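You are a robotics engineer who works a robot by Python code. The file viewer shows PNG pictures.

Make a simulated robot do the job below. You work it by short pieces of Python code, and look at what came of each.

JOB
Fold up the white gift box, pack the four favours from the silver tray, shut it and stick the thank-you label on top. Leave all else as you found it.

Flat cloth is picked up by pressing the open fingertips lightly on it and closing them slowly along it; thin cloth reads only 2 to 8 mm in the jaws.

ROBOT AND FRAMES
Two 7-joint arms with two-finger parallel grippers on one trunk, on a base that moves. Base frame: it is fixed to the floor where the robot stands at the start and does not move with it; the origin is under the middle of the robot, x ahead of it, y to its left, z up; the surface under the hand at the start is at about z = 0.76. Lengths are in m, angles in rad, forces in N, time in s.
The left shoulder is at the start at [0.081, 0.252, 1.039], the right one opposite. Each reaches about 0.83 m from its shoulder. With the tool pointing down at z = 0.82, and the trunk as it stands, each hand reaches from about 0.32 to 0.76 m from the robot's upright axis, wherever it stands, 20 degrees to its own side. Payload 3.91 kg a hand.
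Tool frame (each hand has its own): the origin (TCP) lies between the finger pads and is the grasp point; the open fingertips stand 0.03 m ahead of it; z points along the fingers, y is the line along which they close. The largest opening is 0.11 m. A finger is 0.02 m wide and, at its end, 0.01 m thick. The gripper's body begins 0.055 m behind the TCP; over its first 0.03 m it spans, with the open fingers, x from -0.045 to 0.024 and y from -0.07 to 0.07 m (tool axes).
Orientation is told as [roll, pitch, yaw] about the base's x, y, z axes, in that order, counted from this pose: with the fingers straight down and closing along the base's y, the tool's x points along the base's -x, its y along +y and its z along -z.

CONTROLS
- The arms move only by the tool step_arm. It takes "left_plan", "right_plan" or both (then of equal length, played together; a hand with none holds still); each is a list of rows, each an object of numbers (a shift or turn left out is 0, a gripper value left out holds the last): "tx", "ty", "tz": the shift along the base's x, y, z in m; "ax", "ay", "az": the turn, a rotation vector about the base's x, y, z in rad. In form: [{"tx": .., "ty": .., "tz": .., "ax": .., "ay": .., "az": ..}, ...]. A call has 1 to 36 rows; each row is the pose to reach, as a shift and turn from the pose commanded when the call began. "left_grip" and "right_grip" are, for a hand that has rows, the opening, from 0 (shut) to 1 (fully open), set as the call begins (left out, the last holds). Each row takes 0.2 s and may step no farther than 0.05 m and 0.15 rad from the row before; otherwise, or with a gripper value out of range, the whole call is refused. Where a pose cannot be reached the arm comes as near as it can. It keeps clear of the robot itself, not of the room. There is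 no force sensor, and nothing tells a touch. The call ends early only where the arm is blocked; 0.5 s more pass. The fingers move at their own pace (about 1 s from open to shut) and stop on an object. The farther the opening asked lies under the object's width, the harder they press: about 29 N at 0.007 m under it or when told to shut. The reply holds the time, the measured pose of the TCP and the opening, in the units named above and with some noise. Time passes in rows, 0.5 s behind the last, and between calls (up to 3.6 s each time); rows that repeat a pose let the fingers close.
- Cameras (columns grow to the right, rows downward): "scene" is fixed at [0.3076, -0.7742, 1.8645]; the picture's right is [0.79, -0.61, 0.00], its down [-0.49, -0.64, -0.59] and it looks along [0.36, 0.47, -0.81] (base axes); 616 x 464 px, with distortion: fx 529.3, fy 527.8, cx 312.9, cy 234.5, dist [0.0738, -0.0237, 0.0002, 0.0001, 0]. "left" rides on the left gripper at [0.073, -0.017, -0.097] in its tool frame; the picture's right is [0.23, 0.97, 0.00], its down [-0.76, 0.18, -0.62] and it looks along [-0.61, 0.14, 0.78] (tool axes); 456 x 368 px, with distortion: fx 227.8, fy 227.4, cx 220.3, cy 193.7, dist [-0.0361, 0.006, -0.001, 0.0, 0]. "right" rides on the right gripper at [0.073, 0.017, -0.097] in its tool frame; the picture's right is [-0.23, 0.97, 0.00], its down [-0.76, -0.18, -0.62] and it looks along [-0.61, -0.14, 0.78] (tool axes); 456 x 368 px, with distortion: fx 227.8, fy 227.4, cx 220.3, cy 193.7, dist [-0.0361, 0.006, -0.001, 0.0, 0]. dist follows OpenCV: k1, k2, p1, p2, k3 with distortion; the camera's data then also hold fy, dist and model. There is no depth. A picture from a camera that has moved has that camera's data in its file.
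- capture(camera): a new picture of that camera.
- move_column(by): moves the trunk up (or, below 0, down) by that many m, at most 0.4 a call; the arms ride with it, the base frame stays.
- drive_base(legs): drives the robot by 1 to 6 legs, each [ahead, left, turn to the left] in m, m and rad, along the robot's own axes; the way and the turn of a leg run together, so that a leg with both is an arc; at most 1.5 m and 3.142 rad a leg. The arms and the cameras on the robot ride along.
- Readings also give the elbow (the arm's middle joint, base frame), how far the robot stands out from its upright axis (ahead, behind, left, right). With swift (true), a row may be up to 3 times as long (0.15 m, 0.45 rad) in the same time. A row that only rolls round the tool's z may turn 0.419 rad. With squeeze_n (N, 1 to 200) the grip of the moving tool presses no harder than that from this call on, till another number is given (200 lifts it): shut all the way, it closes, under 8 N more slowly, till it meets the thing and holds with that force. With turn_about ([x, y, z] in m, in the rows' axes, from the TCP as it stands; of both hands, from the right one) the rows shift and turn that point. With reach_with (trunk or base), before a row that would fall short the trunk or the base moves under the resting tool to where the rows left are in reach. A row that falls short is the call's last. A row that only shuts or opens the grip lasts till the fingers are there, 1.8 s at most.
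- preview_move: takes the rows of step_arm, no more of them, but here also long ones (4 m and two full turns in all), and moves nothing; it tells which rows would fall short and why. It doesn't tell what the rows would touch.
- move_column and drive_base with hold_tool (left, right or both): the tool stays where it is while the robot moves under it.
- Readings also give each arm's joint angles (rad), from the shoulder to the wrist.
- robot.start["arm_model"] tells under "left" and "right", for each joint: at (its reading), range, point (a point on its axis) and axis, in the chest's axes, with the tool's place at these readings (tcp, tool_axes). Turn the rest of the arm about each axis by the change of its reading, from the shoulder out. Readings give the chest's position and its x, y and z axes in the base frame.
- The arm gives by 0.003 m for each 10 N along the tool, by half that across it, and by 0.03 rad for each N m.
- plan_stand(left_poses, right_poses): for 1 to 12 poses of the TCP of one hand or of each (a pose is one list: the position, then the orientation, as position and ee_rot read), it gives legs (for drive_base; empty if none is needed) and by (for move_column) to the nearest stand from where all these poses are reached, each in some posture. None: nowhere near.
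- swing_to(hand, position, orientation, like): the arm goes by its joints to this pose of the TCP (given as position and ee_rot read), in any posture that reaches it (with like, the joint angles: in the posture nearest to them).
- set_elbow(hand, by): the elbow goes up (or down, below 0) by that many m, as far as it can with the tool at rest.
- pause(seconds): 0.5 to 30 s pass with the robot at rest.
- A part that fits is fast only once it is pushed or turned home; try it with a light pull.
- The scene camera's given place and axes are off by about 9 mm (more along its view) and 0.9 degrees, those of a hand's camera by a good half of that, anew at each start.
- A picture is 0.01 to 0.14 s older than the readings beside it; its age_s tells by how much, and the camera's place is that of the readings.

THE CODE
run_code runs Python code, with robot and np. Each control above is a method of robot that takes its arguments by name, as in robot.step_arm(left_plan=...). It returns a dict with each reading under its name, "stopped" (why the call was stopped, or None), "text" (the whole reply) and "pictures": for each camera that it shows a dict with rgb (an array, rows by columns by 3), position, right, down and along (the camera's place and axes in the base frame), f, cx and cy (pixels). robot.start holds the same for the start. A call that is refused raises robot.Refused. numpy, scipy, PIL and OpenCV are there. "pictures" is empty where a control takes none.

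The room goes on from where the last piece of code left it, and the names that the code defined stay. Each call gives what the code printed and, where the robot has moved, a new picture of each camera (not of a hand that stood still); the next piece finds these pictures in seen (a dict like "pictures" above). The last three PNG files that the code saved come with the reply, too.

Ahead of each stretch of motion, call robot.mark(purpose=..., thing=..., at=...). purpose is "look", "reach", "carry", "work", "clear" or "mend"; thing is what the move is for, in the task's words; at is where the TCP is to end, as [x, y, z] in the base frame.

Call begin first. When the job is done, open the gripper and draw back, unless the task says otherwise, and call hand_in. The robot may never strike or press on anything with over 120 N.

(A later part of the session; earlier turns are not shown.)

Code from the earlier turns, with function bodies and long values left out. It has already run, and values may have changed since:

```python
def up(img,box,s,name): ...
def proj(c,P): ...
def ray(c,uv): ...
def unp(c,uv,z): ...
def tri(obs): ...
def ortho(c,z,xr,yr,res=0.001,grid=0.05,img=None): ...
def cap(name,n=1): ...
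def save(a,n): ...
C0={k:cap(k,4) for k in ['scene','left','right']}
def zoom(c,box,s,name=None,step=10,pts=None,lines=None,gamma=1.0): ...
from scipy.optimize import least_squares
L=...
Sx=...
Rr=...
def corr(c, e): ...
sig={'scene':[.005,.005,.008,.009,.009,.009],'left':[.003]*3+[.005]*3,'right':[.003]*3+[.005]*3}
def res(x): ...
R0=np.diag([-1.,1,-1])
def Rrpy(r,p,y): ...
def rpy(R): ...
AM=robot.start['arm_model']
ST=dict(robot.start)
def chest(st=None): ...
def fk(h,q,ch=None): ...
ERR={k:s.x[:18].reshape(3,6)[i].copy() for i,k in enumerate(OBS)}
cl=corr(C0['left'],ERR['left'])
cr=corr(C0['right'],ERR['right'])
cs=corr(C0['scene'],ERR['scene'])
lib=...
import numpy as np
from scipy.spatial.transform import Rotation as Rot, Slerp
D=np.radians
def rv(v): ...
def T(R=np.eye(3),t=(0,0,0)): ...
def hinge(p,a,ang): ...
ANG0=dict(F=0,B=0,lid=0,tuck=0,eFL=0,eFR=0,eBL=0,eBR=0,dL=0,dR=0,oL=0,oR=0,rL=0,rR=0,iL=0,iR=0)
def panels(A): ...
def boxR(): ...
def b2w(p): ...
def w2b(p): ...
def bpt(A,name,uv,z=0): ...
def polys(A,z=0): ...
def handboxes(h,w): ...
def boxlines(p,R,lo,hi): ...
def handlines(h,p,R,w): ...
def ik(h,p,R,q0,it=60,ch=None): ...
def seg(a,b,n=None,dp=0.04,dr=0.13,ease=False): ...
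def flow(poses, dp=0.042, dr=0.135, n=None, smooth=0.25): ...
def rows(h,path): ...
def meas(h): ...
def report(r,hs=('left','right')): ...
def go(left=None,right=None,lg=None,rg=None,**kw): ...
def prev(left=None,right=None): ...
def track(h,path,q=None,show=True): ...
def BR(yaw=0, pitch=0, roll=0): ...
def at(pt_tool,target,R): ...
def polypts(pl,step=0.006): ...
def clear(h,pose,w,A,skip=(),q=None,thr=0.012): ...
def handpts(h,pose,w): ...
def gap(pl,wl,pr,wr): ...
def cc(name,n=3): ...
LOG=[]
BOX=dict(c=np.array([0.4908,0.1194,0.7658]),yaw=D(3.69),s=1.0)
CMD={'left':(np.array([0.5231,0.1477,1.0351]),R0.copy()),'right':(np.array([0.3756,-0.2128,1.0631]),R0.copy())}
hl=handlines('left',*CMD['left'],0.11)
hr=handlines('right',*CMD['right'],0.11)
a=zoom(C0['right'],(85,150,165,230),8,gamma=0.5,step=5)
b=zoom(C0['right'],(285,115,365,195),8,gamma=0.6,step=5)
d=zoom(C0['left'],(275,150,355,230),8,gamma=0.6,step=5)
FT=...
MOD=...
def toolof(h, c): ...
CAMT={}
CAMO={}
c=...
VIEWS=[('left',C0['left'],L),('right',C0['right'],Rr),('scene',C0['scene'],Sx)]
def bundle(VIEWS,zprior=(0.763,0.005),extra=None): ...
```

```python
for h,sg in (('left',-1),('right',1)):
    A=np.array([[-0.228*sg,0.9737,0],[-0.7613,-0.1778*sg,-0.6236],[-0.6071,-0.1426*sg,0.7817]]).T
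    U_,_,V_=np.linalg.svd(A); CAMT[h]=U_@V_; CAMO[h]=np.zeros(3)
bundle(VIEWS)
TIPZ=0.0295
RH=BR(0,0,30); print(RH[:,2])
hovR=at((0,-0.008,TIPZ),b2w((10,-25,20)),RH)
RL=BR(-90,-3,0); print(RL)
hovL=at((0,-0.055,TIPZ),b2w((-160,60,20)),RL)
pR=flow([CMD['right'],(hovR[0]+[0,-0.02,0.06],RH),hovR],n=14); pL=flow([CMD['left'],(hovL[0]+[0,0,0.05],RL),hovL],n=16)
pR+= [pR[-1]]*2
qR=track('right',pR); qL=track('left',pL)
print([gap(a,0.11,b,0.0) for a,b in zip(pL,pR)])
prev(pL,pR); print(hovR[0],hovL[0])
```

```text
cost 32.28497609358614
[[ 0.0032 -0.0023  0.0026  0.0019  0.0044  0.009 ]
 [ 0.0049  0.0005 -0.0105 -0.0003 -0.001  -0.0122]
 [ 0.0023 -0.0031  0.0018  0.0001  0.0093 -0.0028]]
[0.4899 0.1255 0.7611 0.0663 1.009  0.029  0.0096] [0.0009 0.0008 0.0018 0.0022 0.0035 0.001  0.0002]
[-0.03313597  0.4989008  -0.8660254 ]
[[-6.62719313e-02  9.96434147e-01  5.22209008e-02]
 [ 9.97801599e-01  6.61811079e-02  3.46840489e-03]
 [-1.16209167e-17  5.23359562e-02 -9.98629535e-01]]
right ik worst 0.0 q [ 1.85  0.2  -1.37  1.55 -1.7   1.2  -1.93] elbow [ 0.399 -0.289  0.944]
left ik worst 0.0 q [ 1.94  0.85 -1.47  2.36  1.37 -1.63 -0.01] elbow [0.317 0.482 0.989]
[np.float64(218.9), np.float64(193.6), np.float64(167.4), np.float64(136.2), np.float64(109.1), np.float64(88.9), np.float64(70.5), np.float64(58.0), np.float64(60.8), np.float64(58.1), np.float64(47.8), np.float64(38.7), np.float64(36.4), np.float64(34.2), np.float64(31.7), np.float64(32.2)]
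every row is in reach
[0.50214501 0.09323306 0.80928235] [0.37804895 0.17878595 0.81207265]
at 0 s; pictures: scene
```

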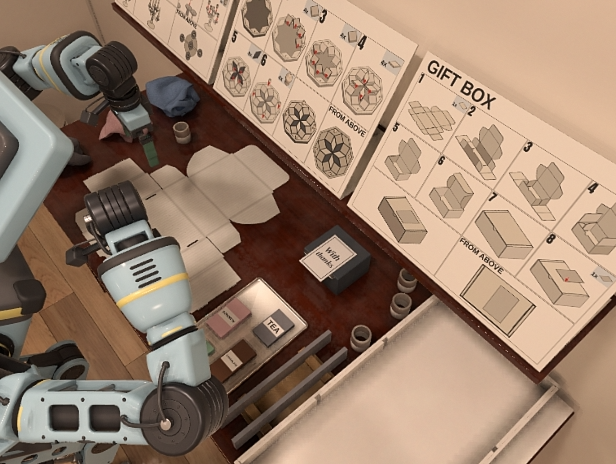

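```python
robot.mark(purpose='reach',thing='white gift box (base and front wall)',at=[float(x) for x in hovL[0]])
r=go(pL,pR,lg=1.0,rg=0.0)
print(r['text'])
def tcam(h,n=3,pose=None):
    c=cap(h,n); return corr(c,ERR[h])
c1=cap('left',3); c2=cap('right',3)
print(toolof('left',c1)[0],toolof('right',c2)[0])
zoom(corr(c1,ERR['left']),(0,0,456,260),3,'a.png',lines=list(polys({},1.5).values()))
zoom(corr(c2,ERR['right']),(0,0,456,260),3,'b.png',lines=list(polys({},1.5).values()))
```

```text
left t 3.7 pos [0.3778 0.1788 0.8124] err mm [-0.2  0.   0.3] rot err deg [ 0.  -0.2 -0.1] w 0.1101 q [2.025, 0.853, -1.569, 2.367, 1.386, -1.564, 0.007]
right t 3.7 pos [0.5021 0.094  0.8096] err mm [-0.   0.8  0.3] rot err deg [ 0.1 -0.1 -0.1] w 0.0002 q [1.908, 0.206, -1.447, 1.546, -1.644, 1.14, -1.922]
["left joints allow a turn about the tool's z of: [2.967, -2.967]", "right joints allow a turn about the tool's z of: [4.887, -1.047]"]
t: 3.7
left_position: [0.3778, 0.1788, 0.8124]
left_ee_rot: [0.055, 0.0, -1.507]
left_gripper_width: 0.1101
left_joint angles: [2.025, 0.853, -1.569, 2.367, 1.386, -1.564, 0.007]
left_elbow: [0.3196, 0.4855, 1.0062]
right_position: [0.5021, 0.094, 0.8096]
right_ee_rot: [0.525, -0.001, 0.065]
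right_gripper_width: 0.0002
right_joint angles: [1.908, 0.206, -1.447, 1.546, -1.644, 1.14, -1.922]
right_elbow: [0.4036, -0.2899, 0.9615]
left joints allow a turn about the tool's z of: [2.967, -2.967]
right joints allow a turn about the tool's z of: [4.887, -1.047]
trunk travel left (down, up): [-0.3, 0.214]
robot x, y, heading: [-0.0028, -0.0014, 0.004]
stands out: [0.556, 0.316, 0.547, 0.354]
chest position: [0.0632, -0.0013, 1.0504]
chest axes: [[0.8332, 0.0, -0.553], [0.0, 1.0, 0.0], [0.553, 0.0, 0.8332]]
[0.37792081 0.18031986 0.81297631] [0.50274235 0.09428965 0.81098257]
at 4 s; pictures: scene, right, left, a.png, b.png
```

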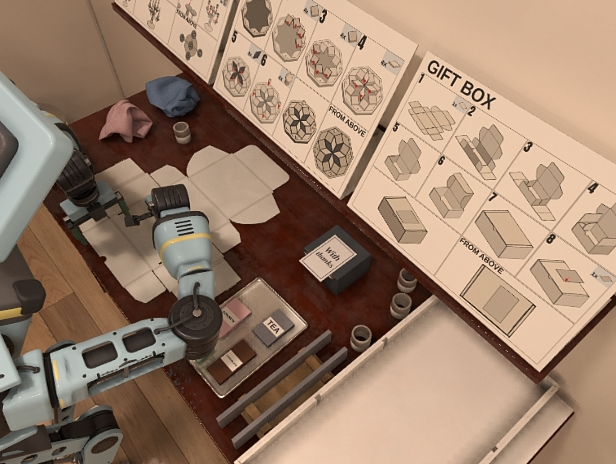

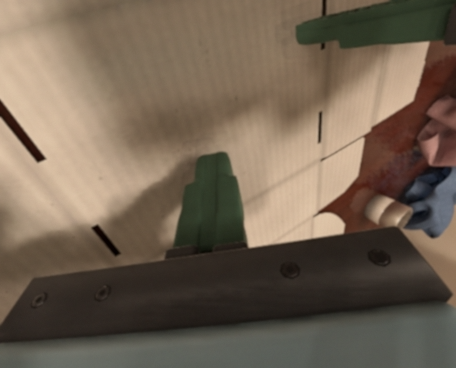

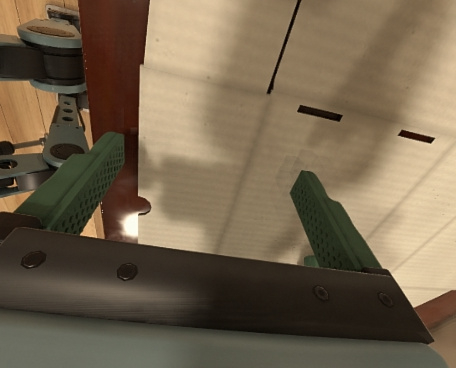

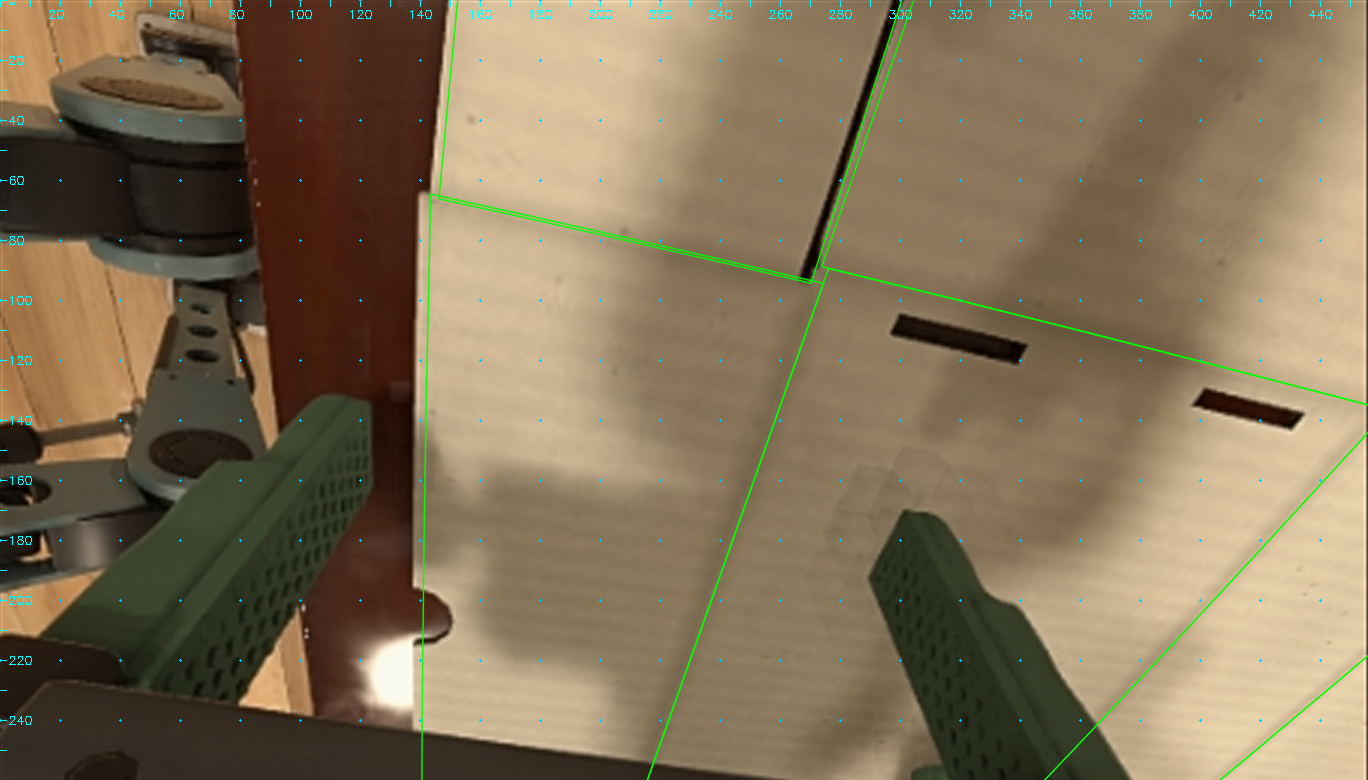

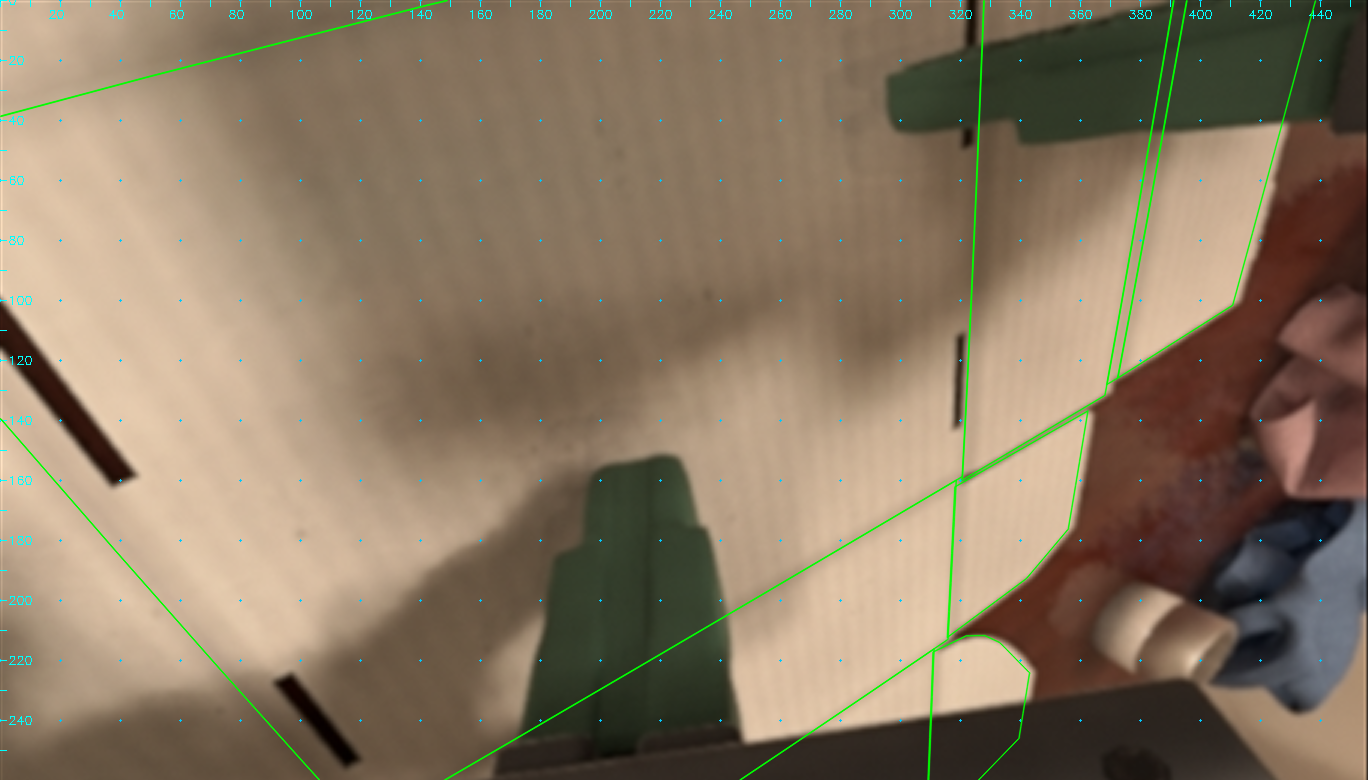

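```python
def mk(h,c,pose):
    p,R=pose; d=dict(c); sg=-1 if h=='left' else 1
    d['position']=p+R@np.array([0.073,0.017*sg,-0.097]); d['right'],d['down'],d['along']=(R@CAMT[h]).T; return d
def best(h,free=True):
    p,R=meas(h); pc,Rc=CMD[h]; k=0.35 if free else 0.9
    return pc+k*(p-pc), rv(k*Rot.from_matrix(R@Rc.T).as_rotvec())@Rc
def hc(h,n=3,free=True): return corr(mk(h,cap(h,n),best(h,free)),ERR[h])
c1=mk('left',cap('left',8),best('left')); c2=mk('right',cap('right',6),best('right')); c3=cap('scene',6)
a=zoom(c1,(255,80,350,130),13,gamma=0.5,step=5); b=zoom(c1,(120,180,215,230),13,gamma=0.8,step=5)
save(np.vstack([a,b]),'a.png')
zoom(c3,(50,150,260,320),6,'b.png',lines=None)
```

```text
at 4 s; pictures: a.png, b.png
```

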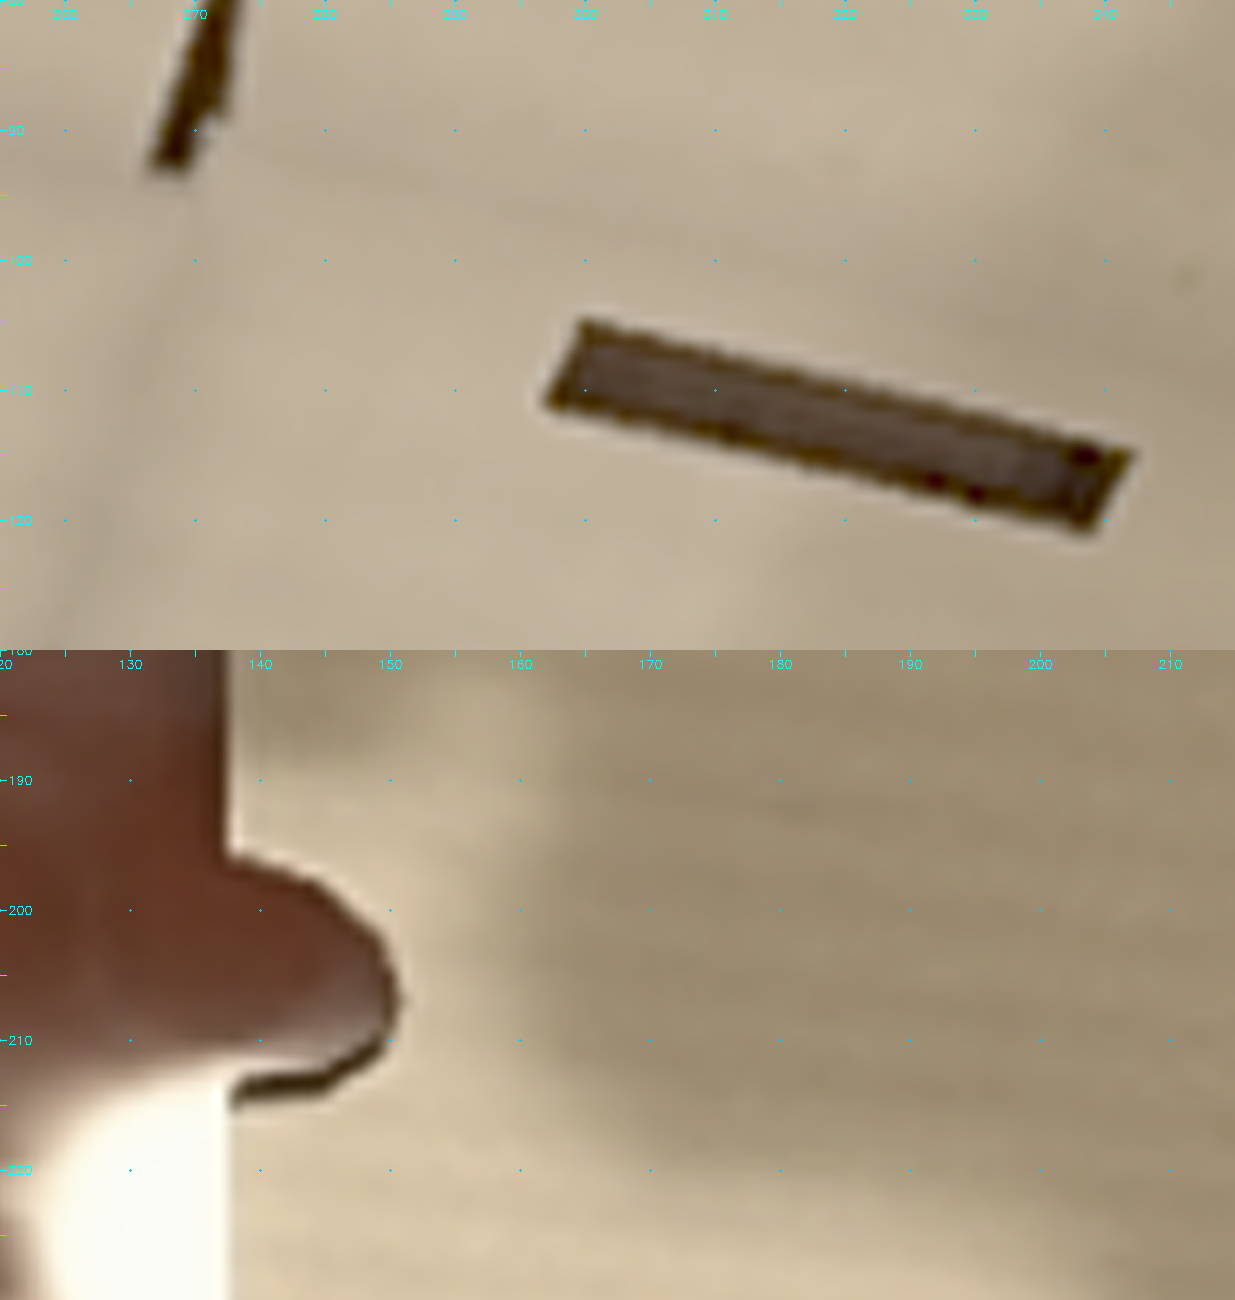

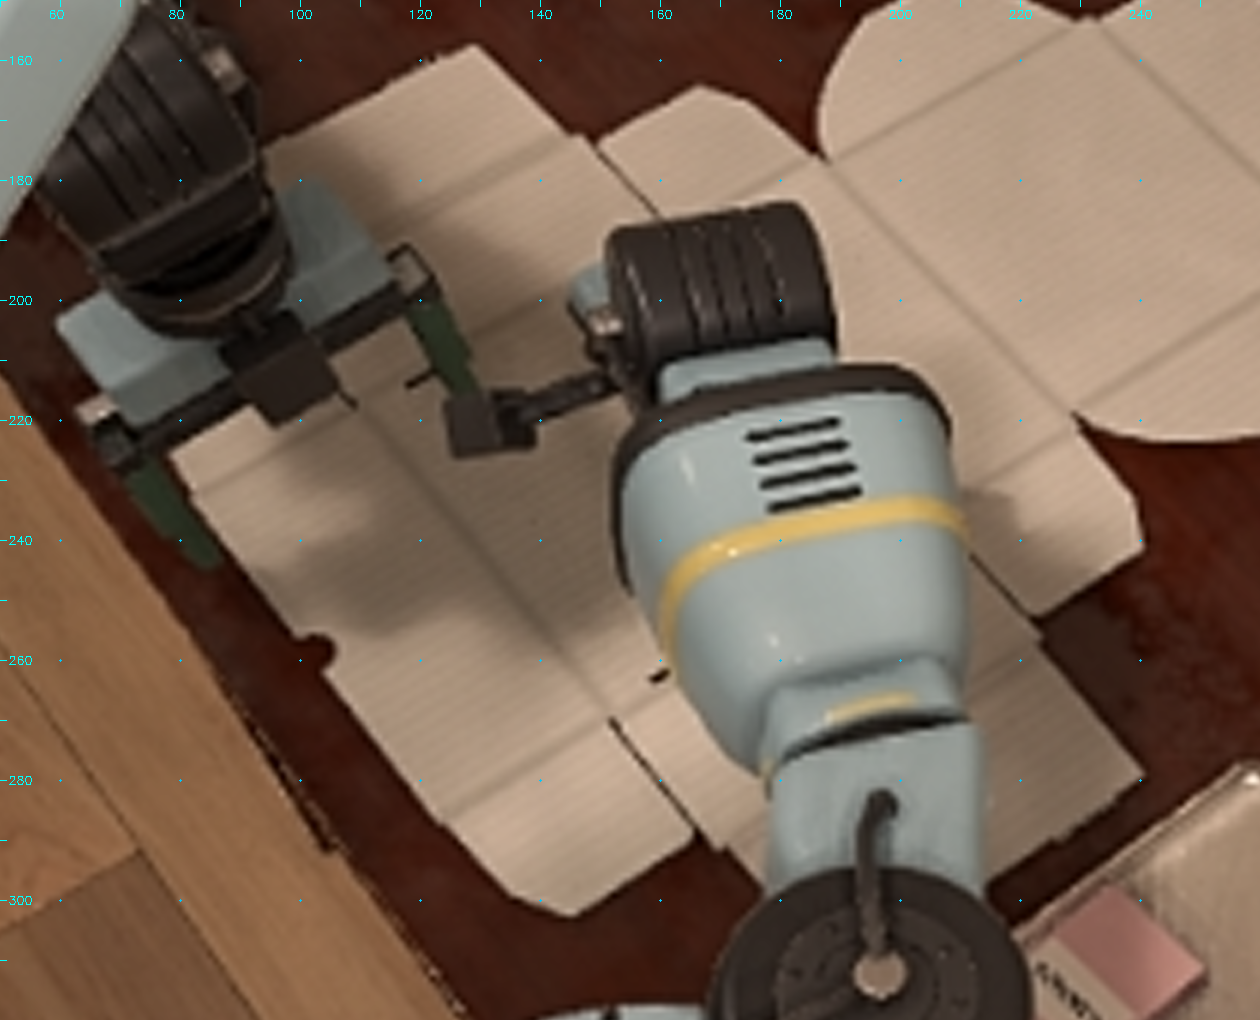

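```python
MOD.update(cLf=(-77.6,105),fL=(-153.7,105.3),fR=(-153.7,-105.3))
Lb={'sLf0':(298.3,107.7),'sLf1':(340.5,117.8),'sLb0':(399,132),'sLb1':(432,140),'cLf':(268,93),'fL':(139.7,64)}
Rb2={'sRf1':(41,160),'sRb0':(94.5,225.5),'sRb1':(117.5,254.5),'sLb0':(320,111),'sLb1':(318.7,142.5),'sLf1':(322,48.5),'cLb':(320,160),'iLb':(413,101),'nLb':(370.5,131),'eLbt':(357.5,177)}
Sx.update(cRf=(151.7,269.7),eRft=(145.3,302.8),eRfc=(135,299),fR=(122.7,286.5),sRf0=(158,263.8))
P0L=(np.array([0.5231,0.1477,1.0351]),R0.copy()); P0R=(np.array([0.3756,-0.2128,1.0631]),R0.copy())
C0['left']=mk('left',C0['left'],P0L); C0['right']=mk('right',C0['right'],P0R)
VIEWS=[('left',C0['left'],L),('right',C0['right'],Rr),('scene',C0['scene'],Sx),('left',c1,Lb),('right',c2,Rb2)]
bundle(VIEWS)
c=corr(c1,ERR['left']); zt=BOX['c'][2]+0.0015
for uv in [(139.7,64),(138.6,130),(137.8,196),(137.8,215),(137.8,240),(150.7,207)]: print(np.round(w2b(unp(c,uv,zt)),1))
print(w2b(CMD['left'][0]+CMD['left'][1]@[0,-0.055,0.029]))
```

```text
cost 51.32029895146034
[[ 0.0032 -0.0013  0.0014  0.0041  0.0048  0.009 ]
 [ 0.0057  0.0022 -0.0082  0.0008 -0.0028 -0.0141]
 [ 0.002  -0.0016  0.0008  0.0046  0.0106 -0.0037]]
[0.488  0.1247 0.7619 0.0678 1.0077 0.0278 0.0096] [0.0004 0.0004 0.0009 0.0017 0.002  0.0009 0.0002]
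[-153.7  104.6    1.5]
[-153.8   65.5    1.5]
[-154.1    8.9    1.5]
[-154.   -12.6    1.5]
[-154.1  -46.1    1.5]
[-143.6   -1.4    1.5]
[-158.19218592   61.00612129   19.65218619]
at 4 s; pictures: none, as the robot has not moved
```

```python
BOX['c'][2]=0.7612
tR=(np.r_[CMD['right'][0][:2],0.7885],CMD['right'][1]); tL=(np.r_[CMD['left'][0][:2],0.7890],CMD['left'][1])
robot.mark(purpose='reach',thing='white gift box (hold the base, catch the front wall)',at=[float(x) for x in tL[0]])
r=go(flow([CMD['left'],tL],n=4),flow([CMD['right'],tR],n=4))
for h in CMD: print(h,fk(h,ST[h+'_joint angles'])[0],toolof(h,r['pictures'][h])[0],CMD[h][0])
```

```text
left t 5.0 pos [0.3784 0.1793 0.7937] err mm [0.4 0.5 4.7] rot err deg [-0.   0.5 -0.3] w 0.1097 q [1.983, 0.852, -1.593, 2.347, 1.339, -1.541, -0.009]
right t 5.0 pos [0.5027 0.0936 0.7927] err mm [0.6 0.4 4.2] rot err deg [ 0.3 -0.1 -0.2] w 0.0002 q [1.88, 0.206, -1.461, 1.534, -1.665, 1.114, -1.937]
["left joints allow a turn about the tool's z of: [2.967, -2.967]", "right joints allow a turn about the tool's z of: [5.411, -1.047]"]
Traceback (most recent call last):
  File "code15", line 6, in <module>
    for h in CMD: print(h,fk(h,ST[h+'_joint angles'])[0],toolof(h,r['pictures'][h])[0],CMD[h][0])
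                                                                  ~~~~~~~~~~~~~^^^
KeyError: 'left'
at 5 s; pictures: scene, right, left
```

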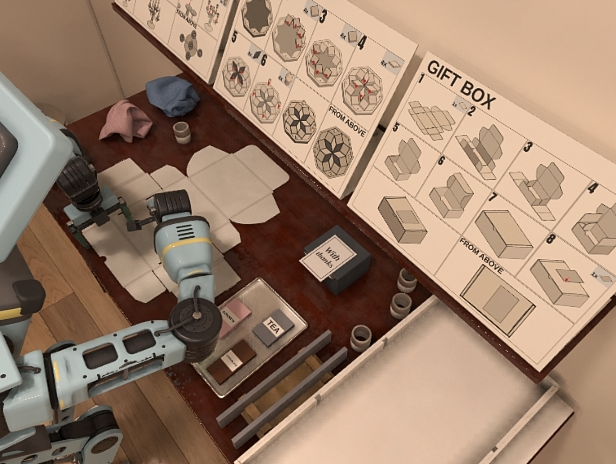

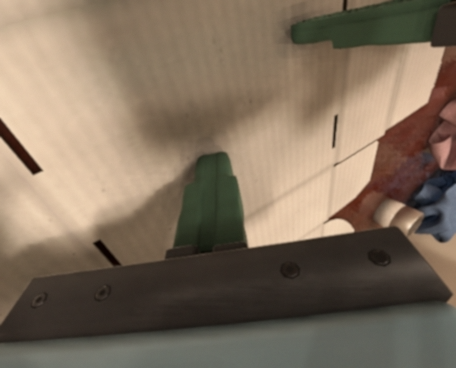

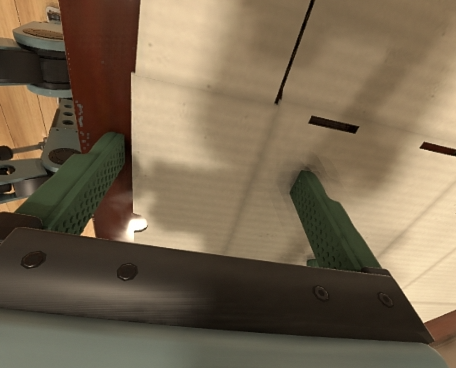

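```python
tL=(np.r_[CMD['left'][0][:2],0.7937],CMD['left'][1])
robot.mark(purpose='work',thing='white gift box (front wall)',at=[float(x) for x in tL[0]])
r=go([tL]*2,lg=0.0,squeeze_n=4)
c=hc('left',3,False)
zoom(c,(60,60,360,260),4,'a.png',lines=list(polys({},1.3).values()))
```

```text
left t 5.9 pos [0.376  0.1796 0.7939] err mm [-2.   0.8  0.2] rot err deg [-0.   0.1 -0. ] w 0.0978 q [1.984, 0.853, -1.592, 2.356, 1.333, -1.545, 0.003]
right t 5.9 pos [0.5029 0.0936 0.7928] err mm [0.8 0.4 4.3] rot err deg [ 0.4 -0.1 -0.1] w 0.0002 q [1.881, 0.206, -1.459, 1.534, -1.665, 1.114, -1.937]
["left joints allow a turn about the tool's z of: [2.967, -2.967]"]
at 6 s; pictures: scene, left, a.png
```

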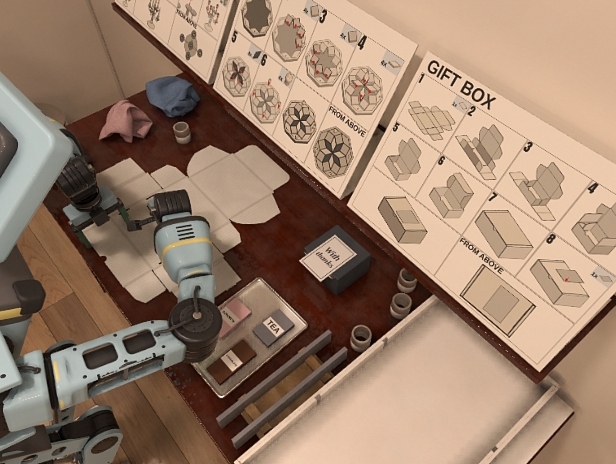

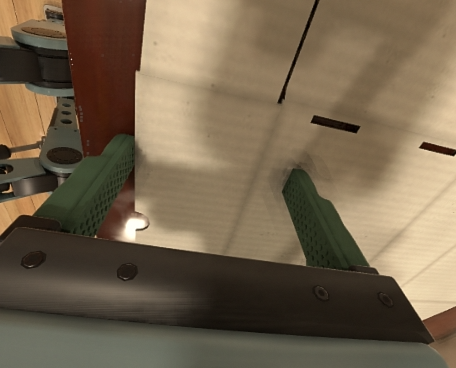

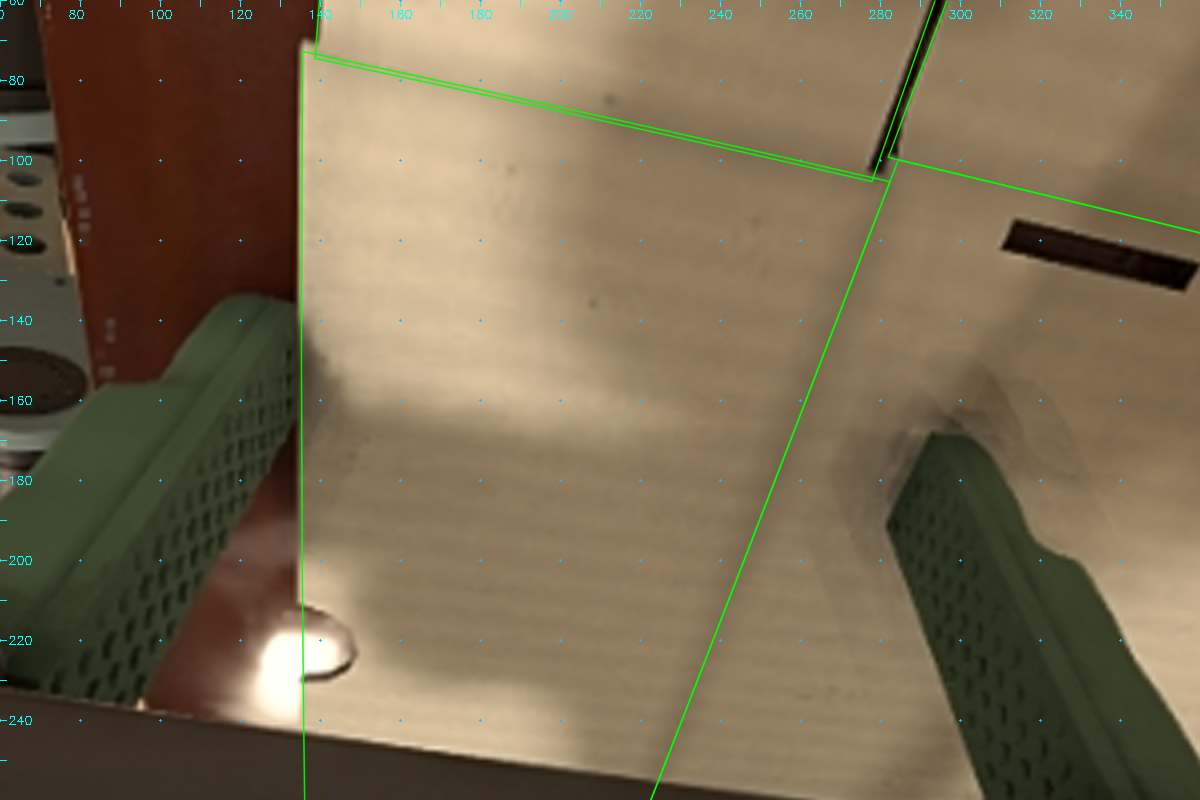

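```python
U=boxR()[:,0]; V=boxR()[:,1]; Zv=np.array([0,0,1.])
p0,RL=CMD['left']; start_front=p0.copy()
path=[(p0+0.078*(np.sin(D(t))*Zv+(1-np.cos(D(t)))*U),RL) for t in (2,6,12,19,26,33,38,40)]
robot.mark(purpose='work',thing='white gift box (front wall)',at=[float(x) for x in path[-1][0]])
r=go(path)
c=hc('left',3,False)
zoom(c,(0,0,456,260),3,'a.png',lines=list(polys({'F':40},1.3).values()))
```

```text
left t 8.1 pos [0.3974 0.1805 0.8431] err mm [ 1.1  0.5 -0.7] rot err deg [ 0.2 -0.1 -0.1] w 0.0659 q [2.073, 0.845, -1.501, 2.307, 1.482, -1.614, -0.049]
right t 8.1 pos [0.5026 0.0934 0.7925] err mm [0.5 0.2 4. ] rot err deg [ 0.4 -0.3 -0.1] w 0.0002 q [1.881, 0.206, -1.459, 1.534, -1.665, 1.114, -1.937]
["left joints allow a turn about the tool's z of: [2.967, -2.967]"]
at 8 s; pictures: scene, left, a.png
```

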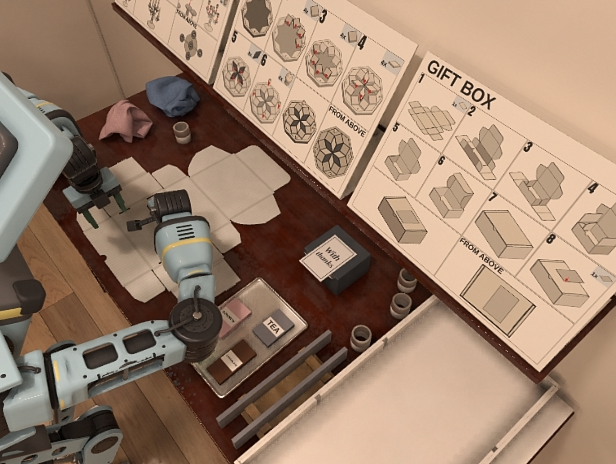

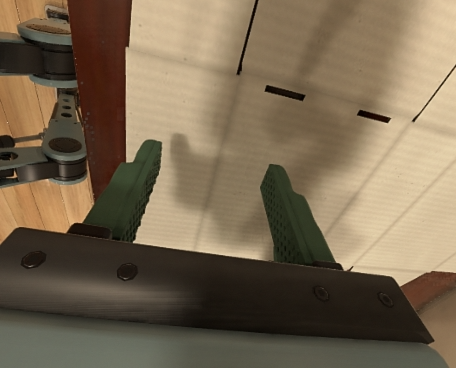

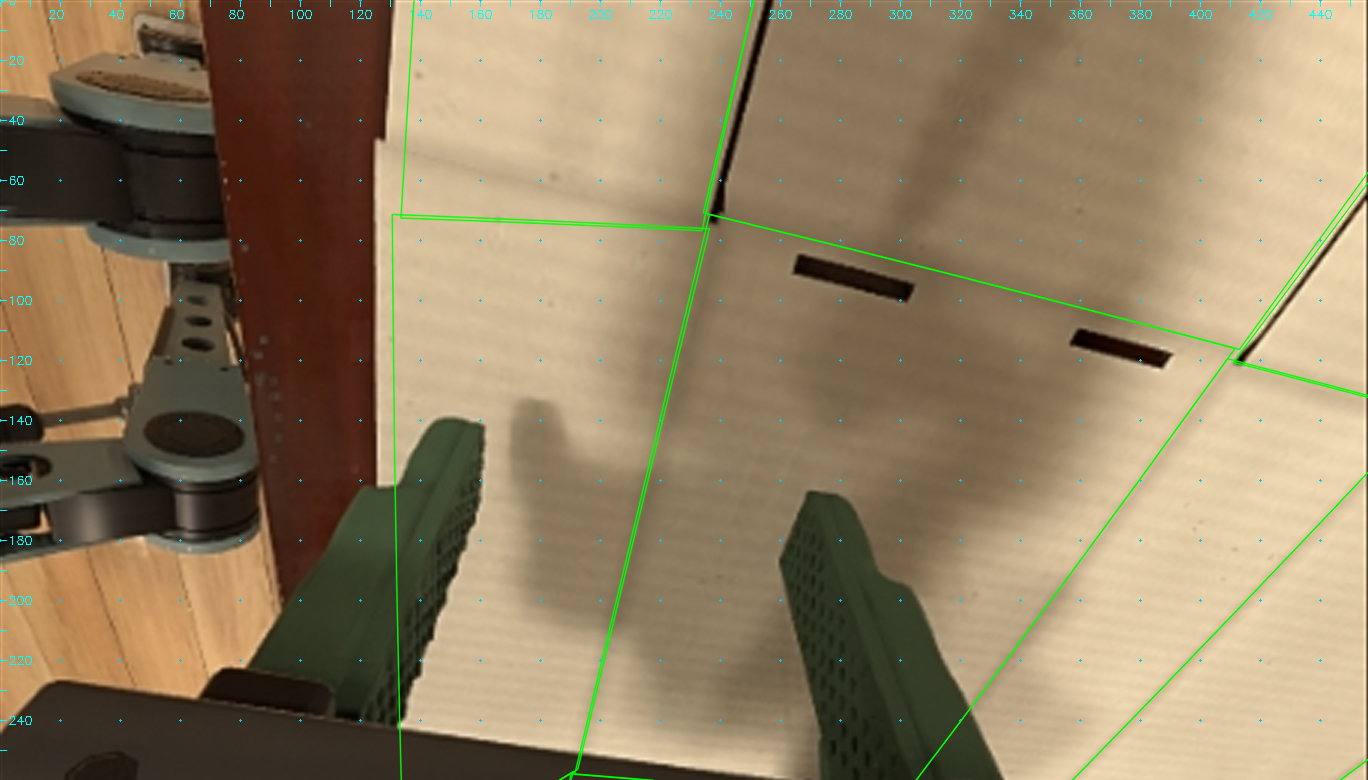

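```python
c=hc('left',6,True)
for F in (0,2,4,6,8): print(F,np.round(proj(c,bpt({'F':F},'F',(-153.7,105.3),1.3)),1),np.round(proj(c,bpt({'F':F},'F',(-77.6,105),1.3)),1))
a=zoom(c,(110,30,260,90),9,step=5,gamma=0.8)
s1=cap('scene',6)
b=zoom(s1,(70,230,170,310),6.75,step=5); d=zoom(c3,(70,230,170,310),6.75,step=5)
save(np.vstack([a,np.hstack([b,d])]),'a.png')
```

```text
0 [120.2  48.1] [234.2  75. ]
2 [119.2  48.7] [234.3  75.1]
4 [118.2  49.3] [234.4  75.1]
6 [117.4  50. ] [234.5  75.1]
8 [116.8  50.7] [234.5  75.2]
at 11 s; pictures: a.png
```

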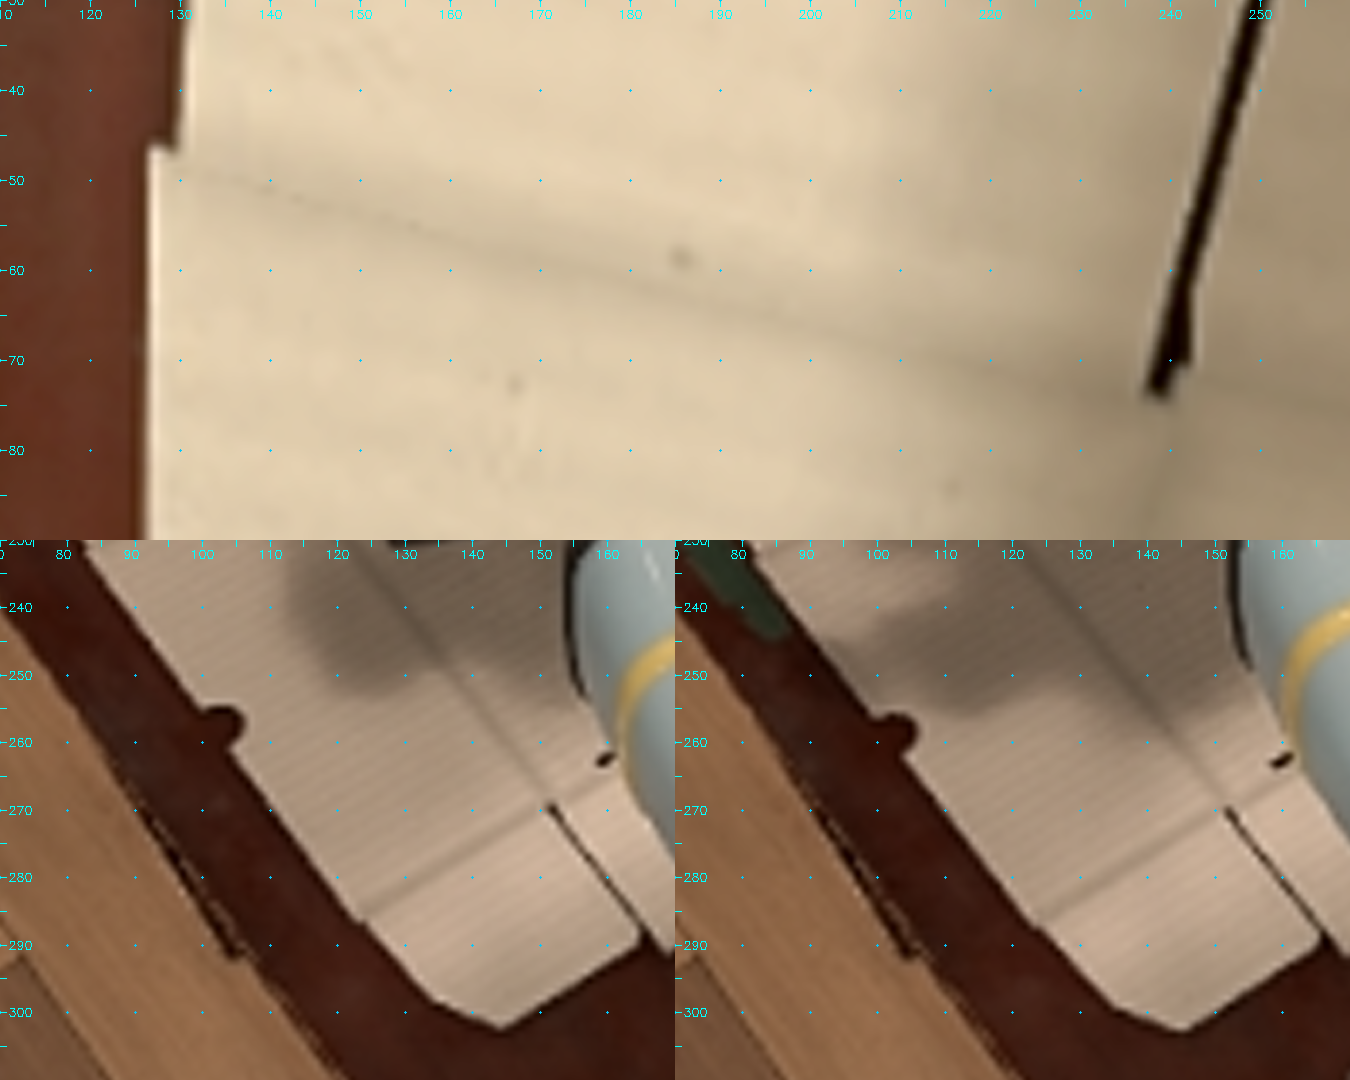

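```python
def fitbox(views,show=True):
    # views: (corrected camera, {name: pixel}) on flat parts of the blank
    def res(x):
        Rz=rv([0,0,x[2]]); r=[]
        for c,o in views:
            P=np.array([[*MOD[n],0] for n in o])*0.001*BOX['s']@Rz.T+[x[0],x[1],BOX['c'][2]+0.0013]
            r+=list((proj(c,P)-np.array(list(o.values()))).ravel())
        return np.array(r)
    s=least_squares(res,[BOX['c'][0],BOX['c'][1],BOX['yaw']],x_scale=0.01)
    if show: print('box',np.round(s.x[:2],4),round(np.degrees(s.x[2]),2),'res',np.round(s.fun,1))
    BOX['c'][:2]=s.x[:2]; BOX['yaw']=s.x[2]
BOX['c'][2]=0.7618
fitbox([(c,dict(sLf0=(265.5,87.8),sLf1=(303.5,97.8),sLb0=(357.8,112),sLb1=(389,120),cLf=(238.5,73.5),cLb=(413,120.5),fL=(126.5,46.5)))])
TZ=0.7610; TIPZ=0.030
RL=BR(-90,-2,0)
def padpose(R,side,w,uv,dz):
    # pad's tip edge of finger 'side' over box point uv, lowest point of that finger dz over the table
    p,_=at((0,side*w/2,TIPZ),b2w((*uv,0)),R)
    low=min((R@[x,side*y,TIPZ])[2] for x in(-.01,.01) for y in (w/2,w/2+.007))
    p[2]=TZ+dz-low; return p,R
t0=padpose(RL,-1,0.11,(-158,60),-0.0008); print(t0[0])
pth=flow([CMD['left'],(t0[0]+[0,0,0.02],RL),t0],n=7)
tR=(np.r_[CMD['right'][0][:2],0.7865],CMD['right'][1])
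robot.mark(purpose='mend',thing='white gift box (catch the front wall again)',at=[float(x) for x in t0[0]])
r=go(pth,[tR],lg=1.0,squeeze_n=200)
r=go([t0]*2,lg=0.0,squeeze_n=4)
cA=hc('left',4,False)
p0=t0[0]
r=go([(p0+[0,0,z],RL) for z in (0.003,0.007)])
cB=hc('left',4,False)
save(np.vstack([zoom(cA,(90,50,300,170),6,step=5),zoom(cB,(90,50,300,170),6,step=5)]),'a.png')
```

```text
box [0.4895 0.125 ] 3.27 res [ 0.   0.   0.7 -0.1  0.9  0.   1.   0.4 -0.1  1.1  0.7  1.  -2.3 -0.5]
[0.38090937 0.17933014 0.79234549]
left t 12.3 pos [0.3806 0.1794 0.7923] err mm [-0.3  0.1 -0. ] rot err deg [ 0.2 -0.2 -0.1] w 0.11 q [1.988, 0.848, -1.592, 2.337, 1.349, -1.545, -0.023]
right t 12.3 pos [0.5026 0.0933 0.7921] err mm [0.5 0.1 5.6] rot err deg [ 0.5 -0.4 -0. ] w 0.0002 q [1.881, 0.209, -1.457, 1.538, -1.665, 1.112, -1.939]
["left joints allow a turn about the tool's z of: [2.967, -3.142]", "right joints allow a turn about the tool's z of: [5.411, -1.047]"]
left t 17.7 pos [0.3776 0.1802 0.7919] err mm [-3.3  0.9 -0.4] rot err deg [ 0.2  0.7 -0.1] w 0.0893 q [1.986, 0.85, -1.59, 2.335, 1.361, -1.546, -0.026]
right t 17.7 pos [0.5049 0.093  0.7927] err mm [ 2.8 -0.2  6.2] rot err deg [ 0.5 -0.5 -0.2] w 0.0002 q [1.881, 0.209, -1.457, 1.538, -1.667, 1.112, -1.937]
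["left joints allow a turn about the tool's z of: [2.967, -3.142]"]
left t 19.2 pos [0.3804 0.1794 0.7997] err mm [-0.5  0.1  0.4] rot err deg [-0.1 -0.1 -0.1] w 0.0825 q [1.997, 0.853, -1.576, 2.342, 1.37, -1.552, -0.024]
right t 19.2 pos [0.505  0.093  0.7927] err mm [ 2.9 -0.2  6.2] rot err deg [ 0.4 -0.4 -0.2] w 0.0002 q [1.881, 0.209, -1.457, 1.538, -1.667, 1.112, -1.937]
["left joints allow a turn about the tool's z of: [2.967, -2.967]"]
at 19 s; pictures: scene, left, a.png
```

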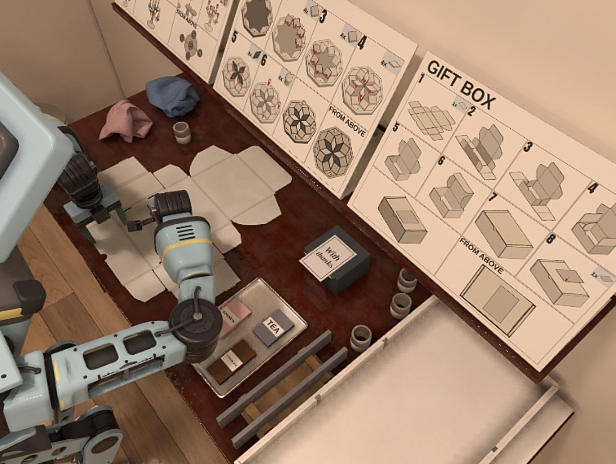

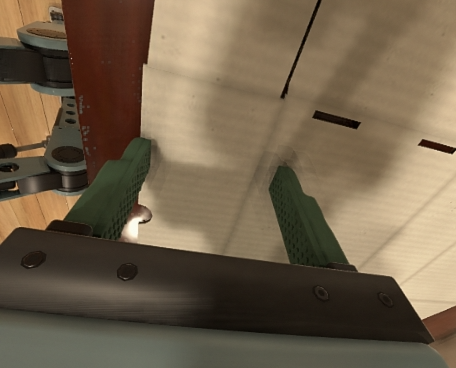

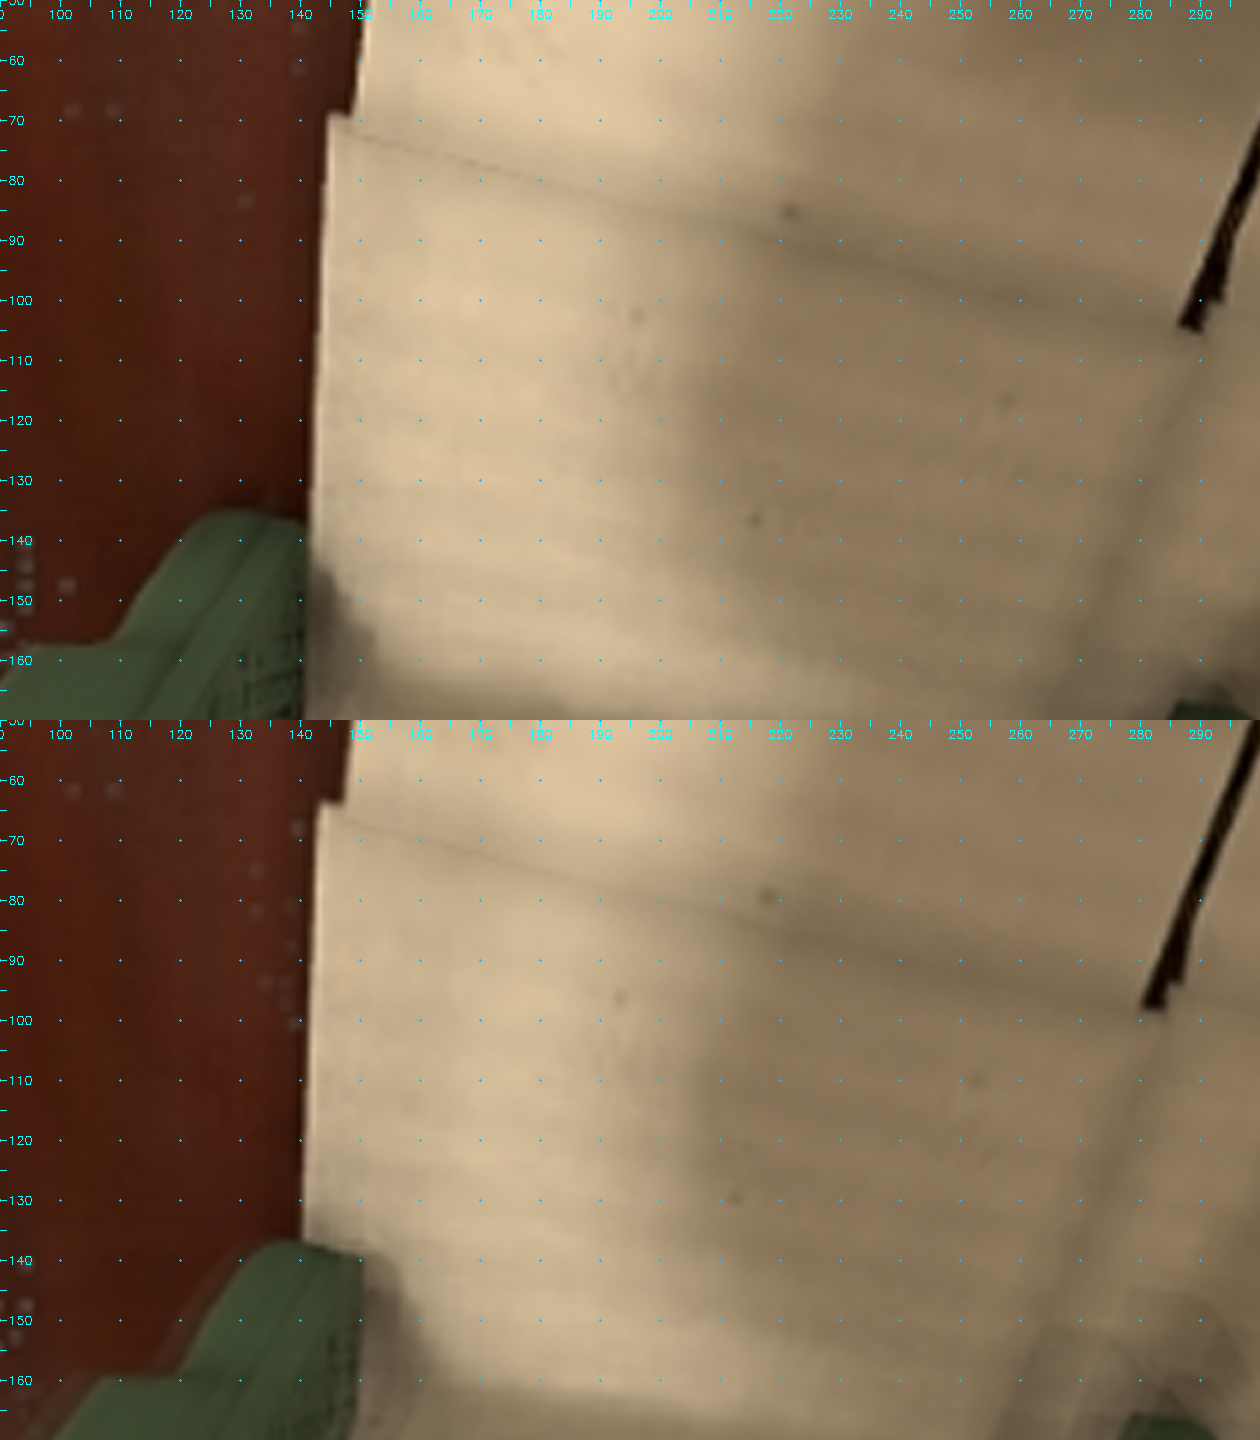

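```python
c=hc('left',6,True); cR=hc('right',6,False); s1=corr(cap('scene',6),ERR['scene'])
zoom(c,(0,0,456,260),3,'a.png')
zoom(cR,(200,0,456,200),5,'b.png')
zoom(s1,(0,150,300,464),4,'c.png',gamma=0.7)
```

```text
at 22 s; pictures: a.png, b.png, c.png
```

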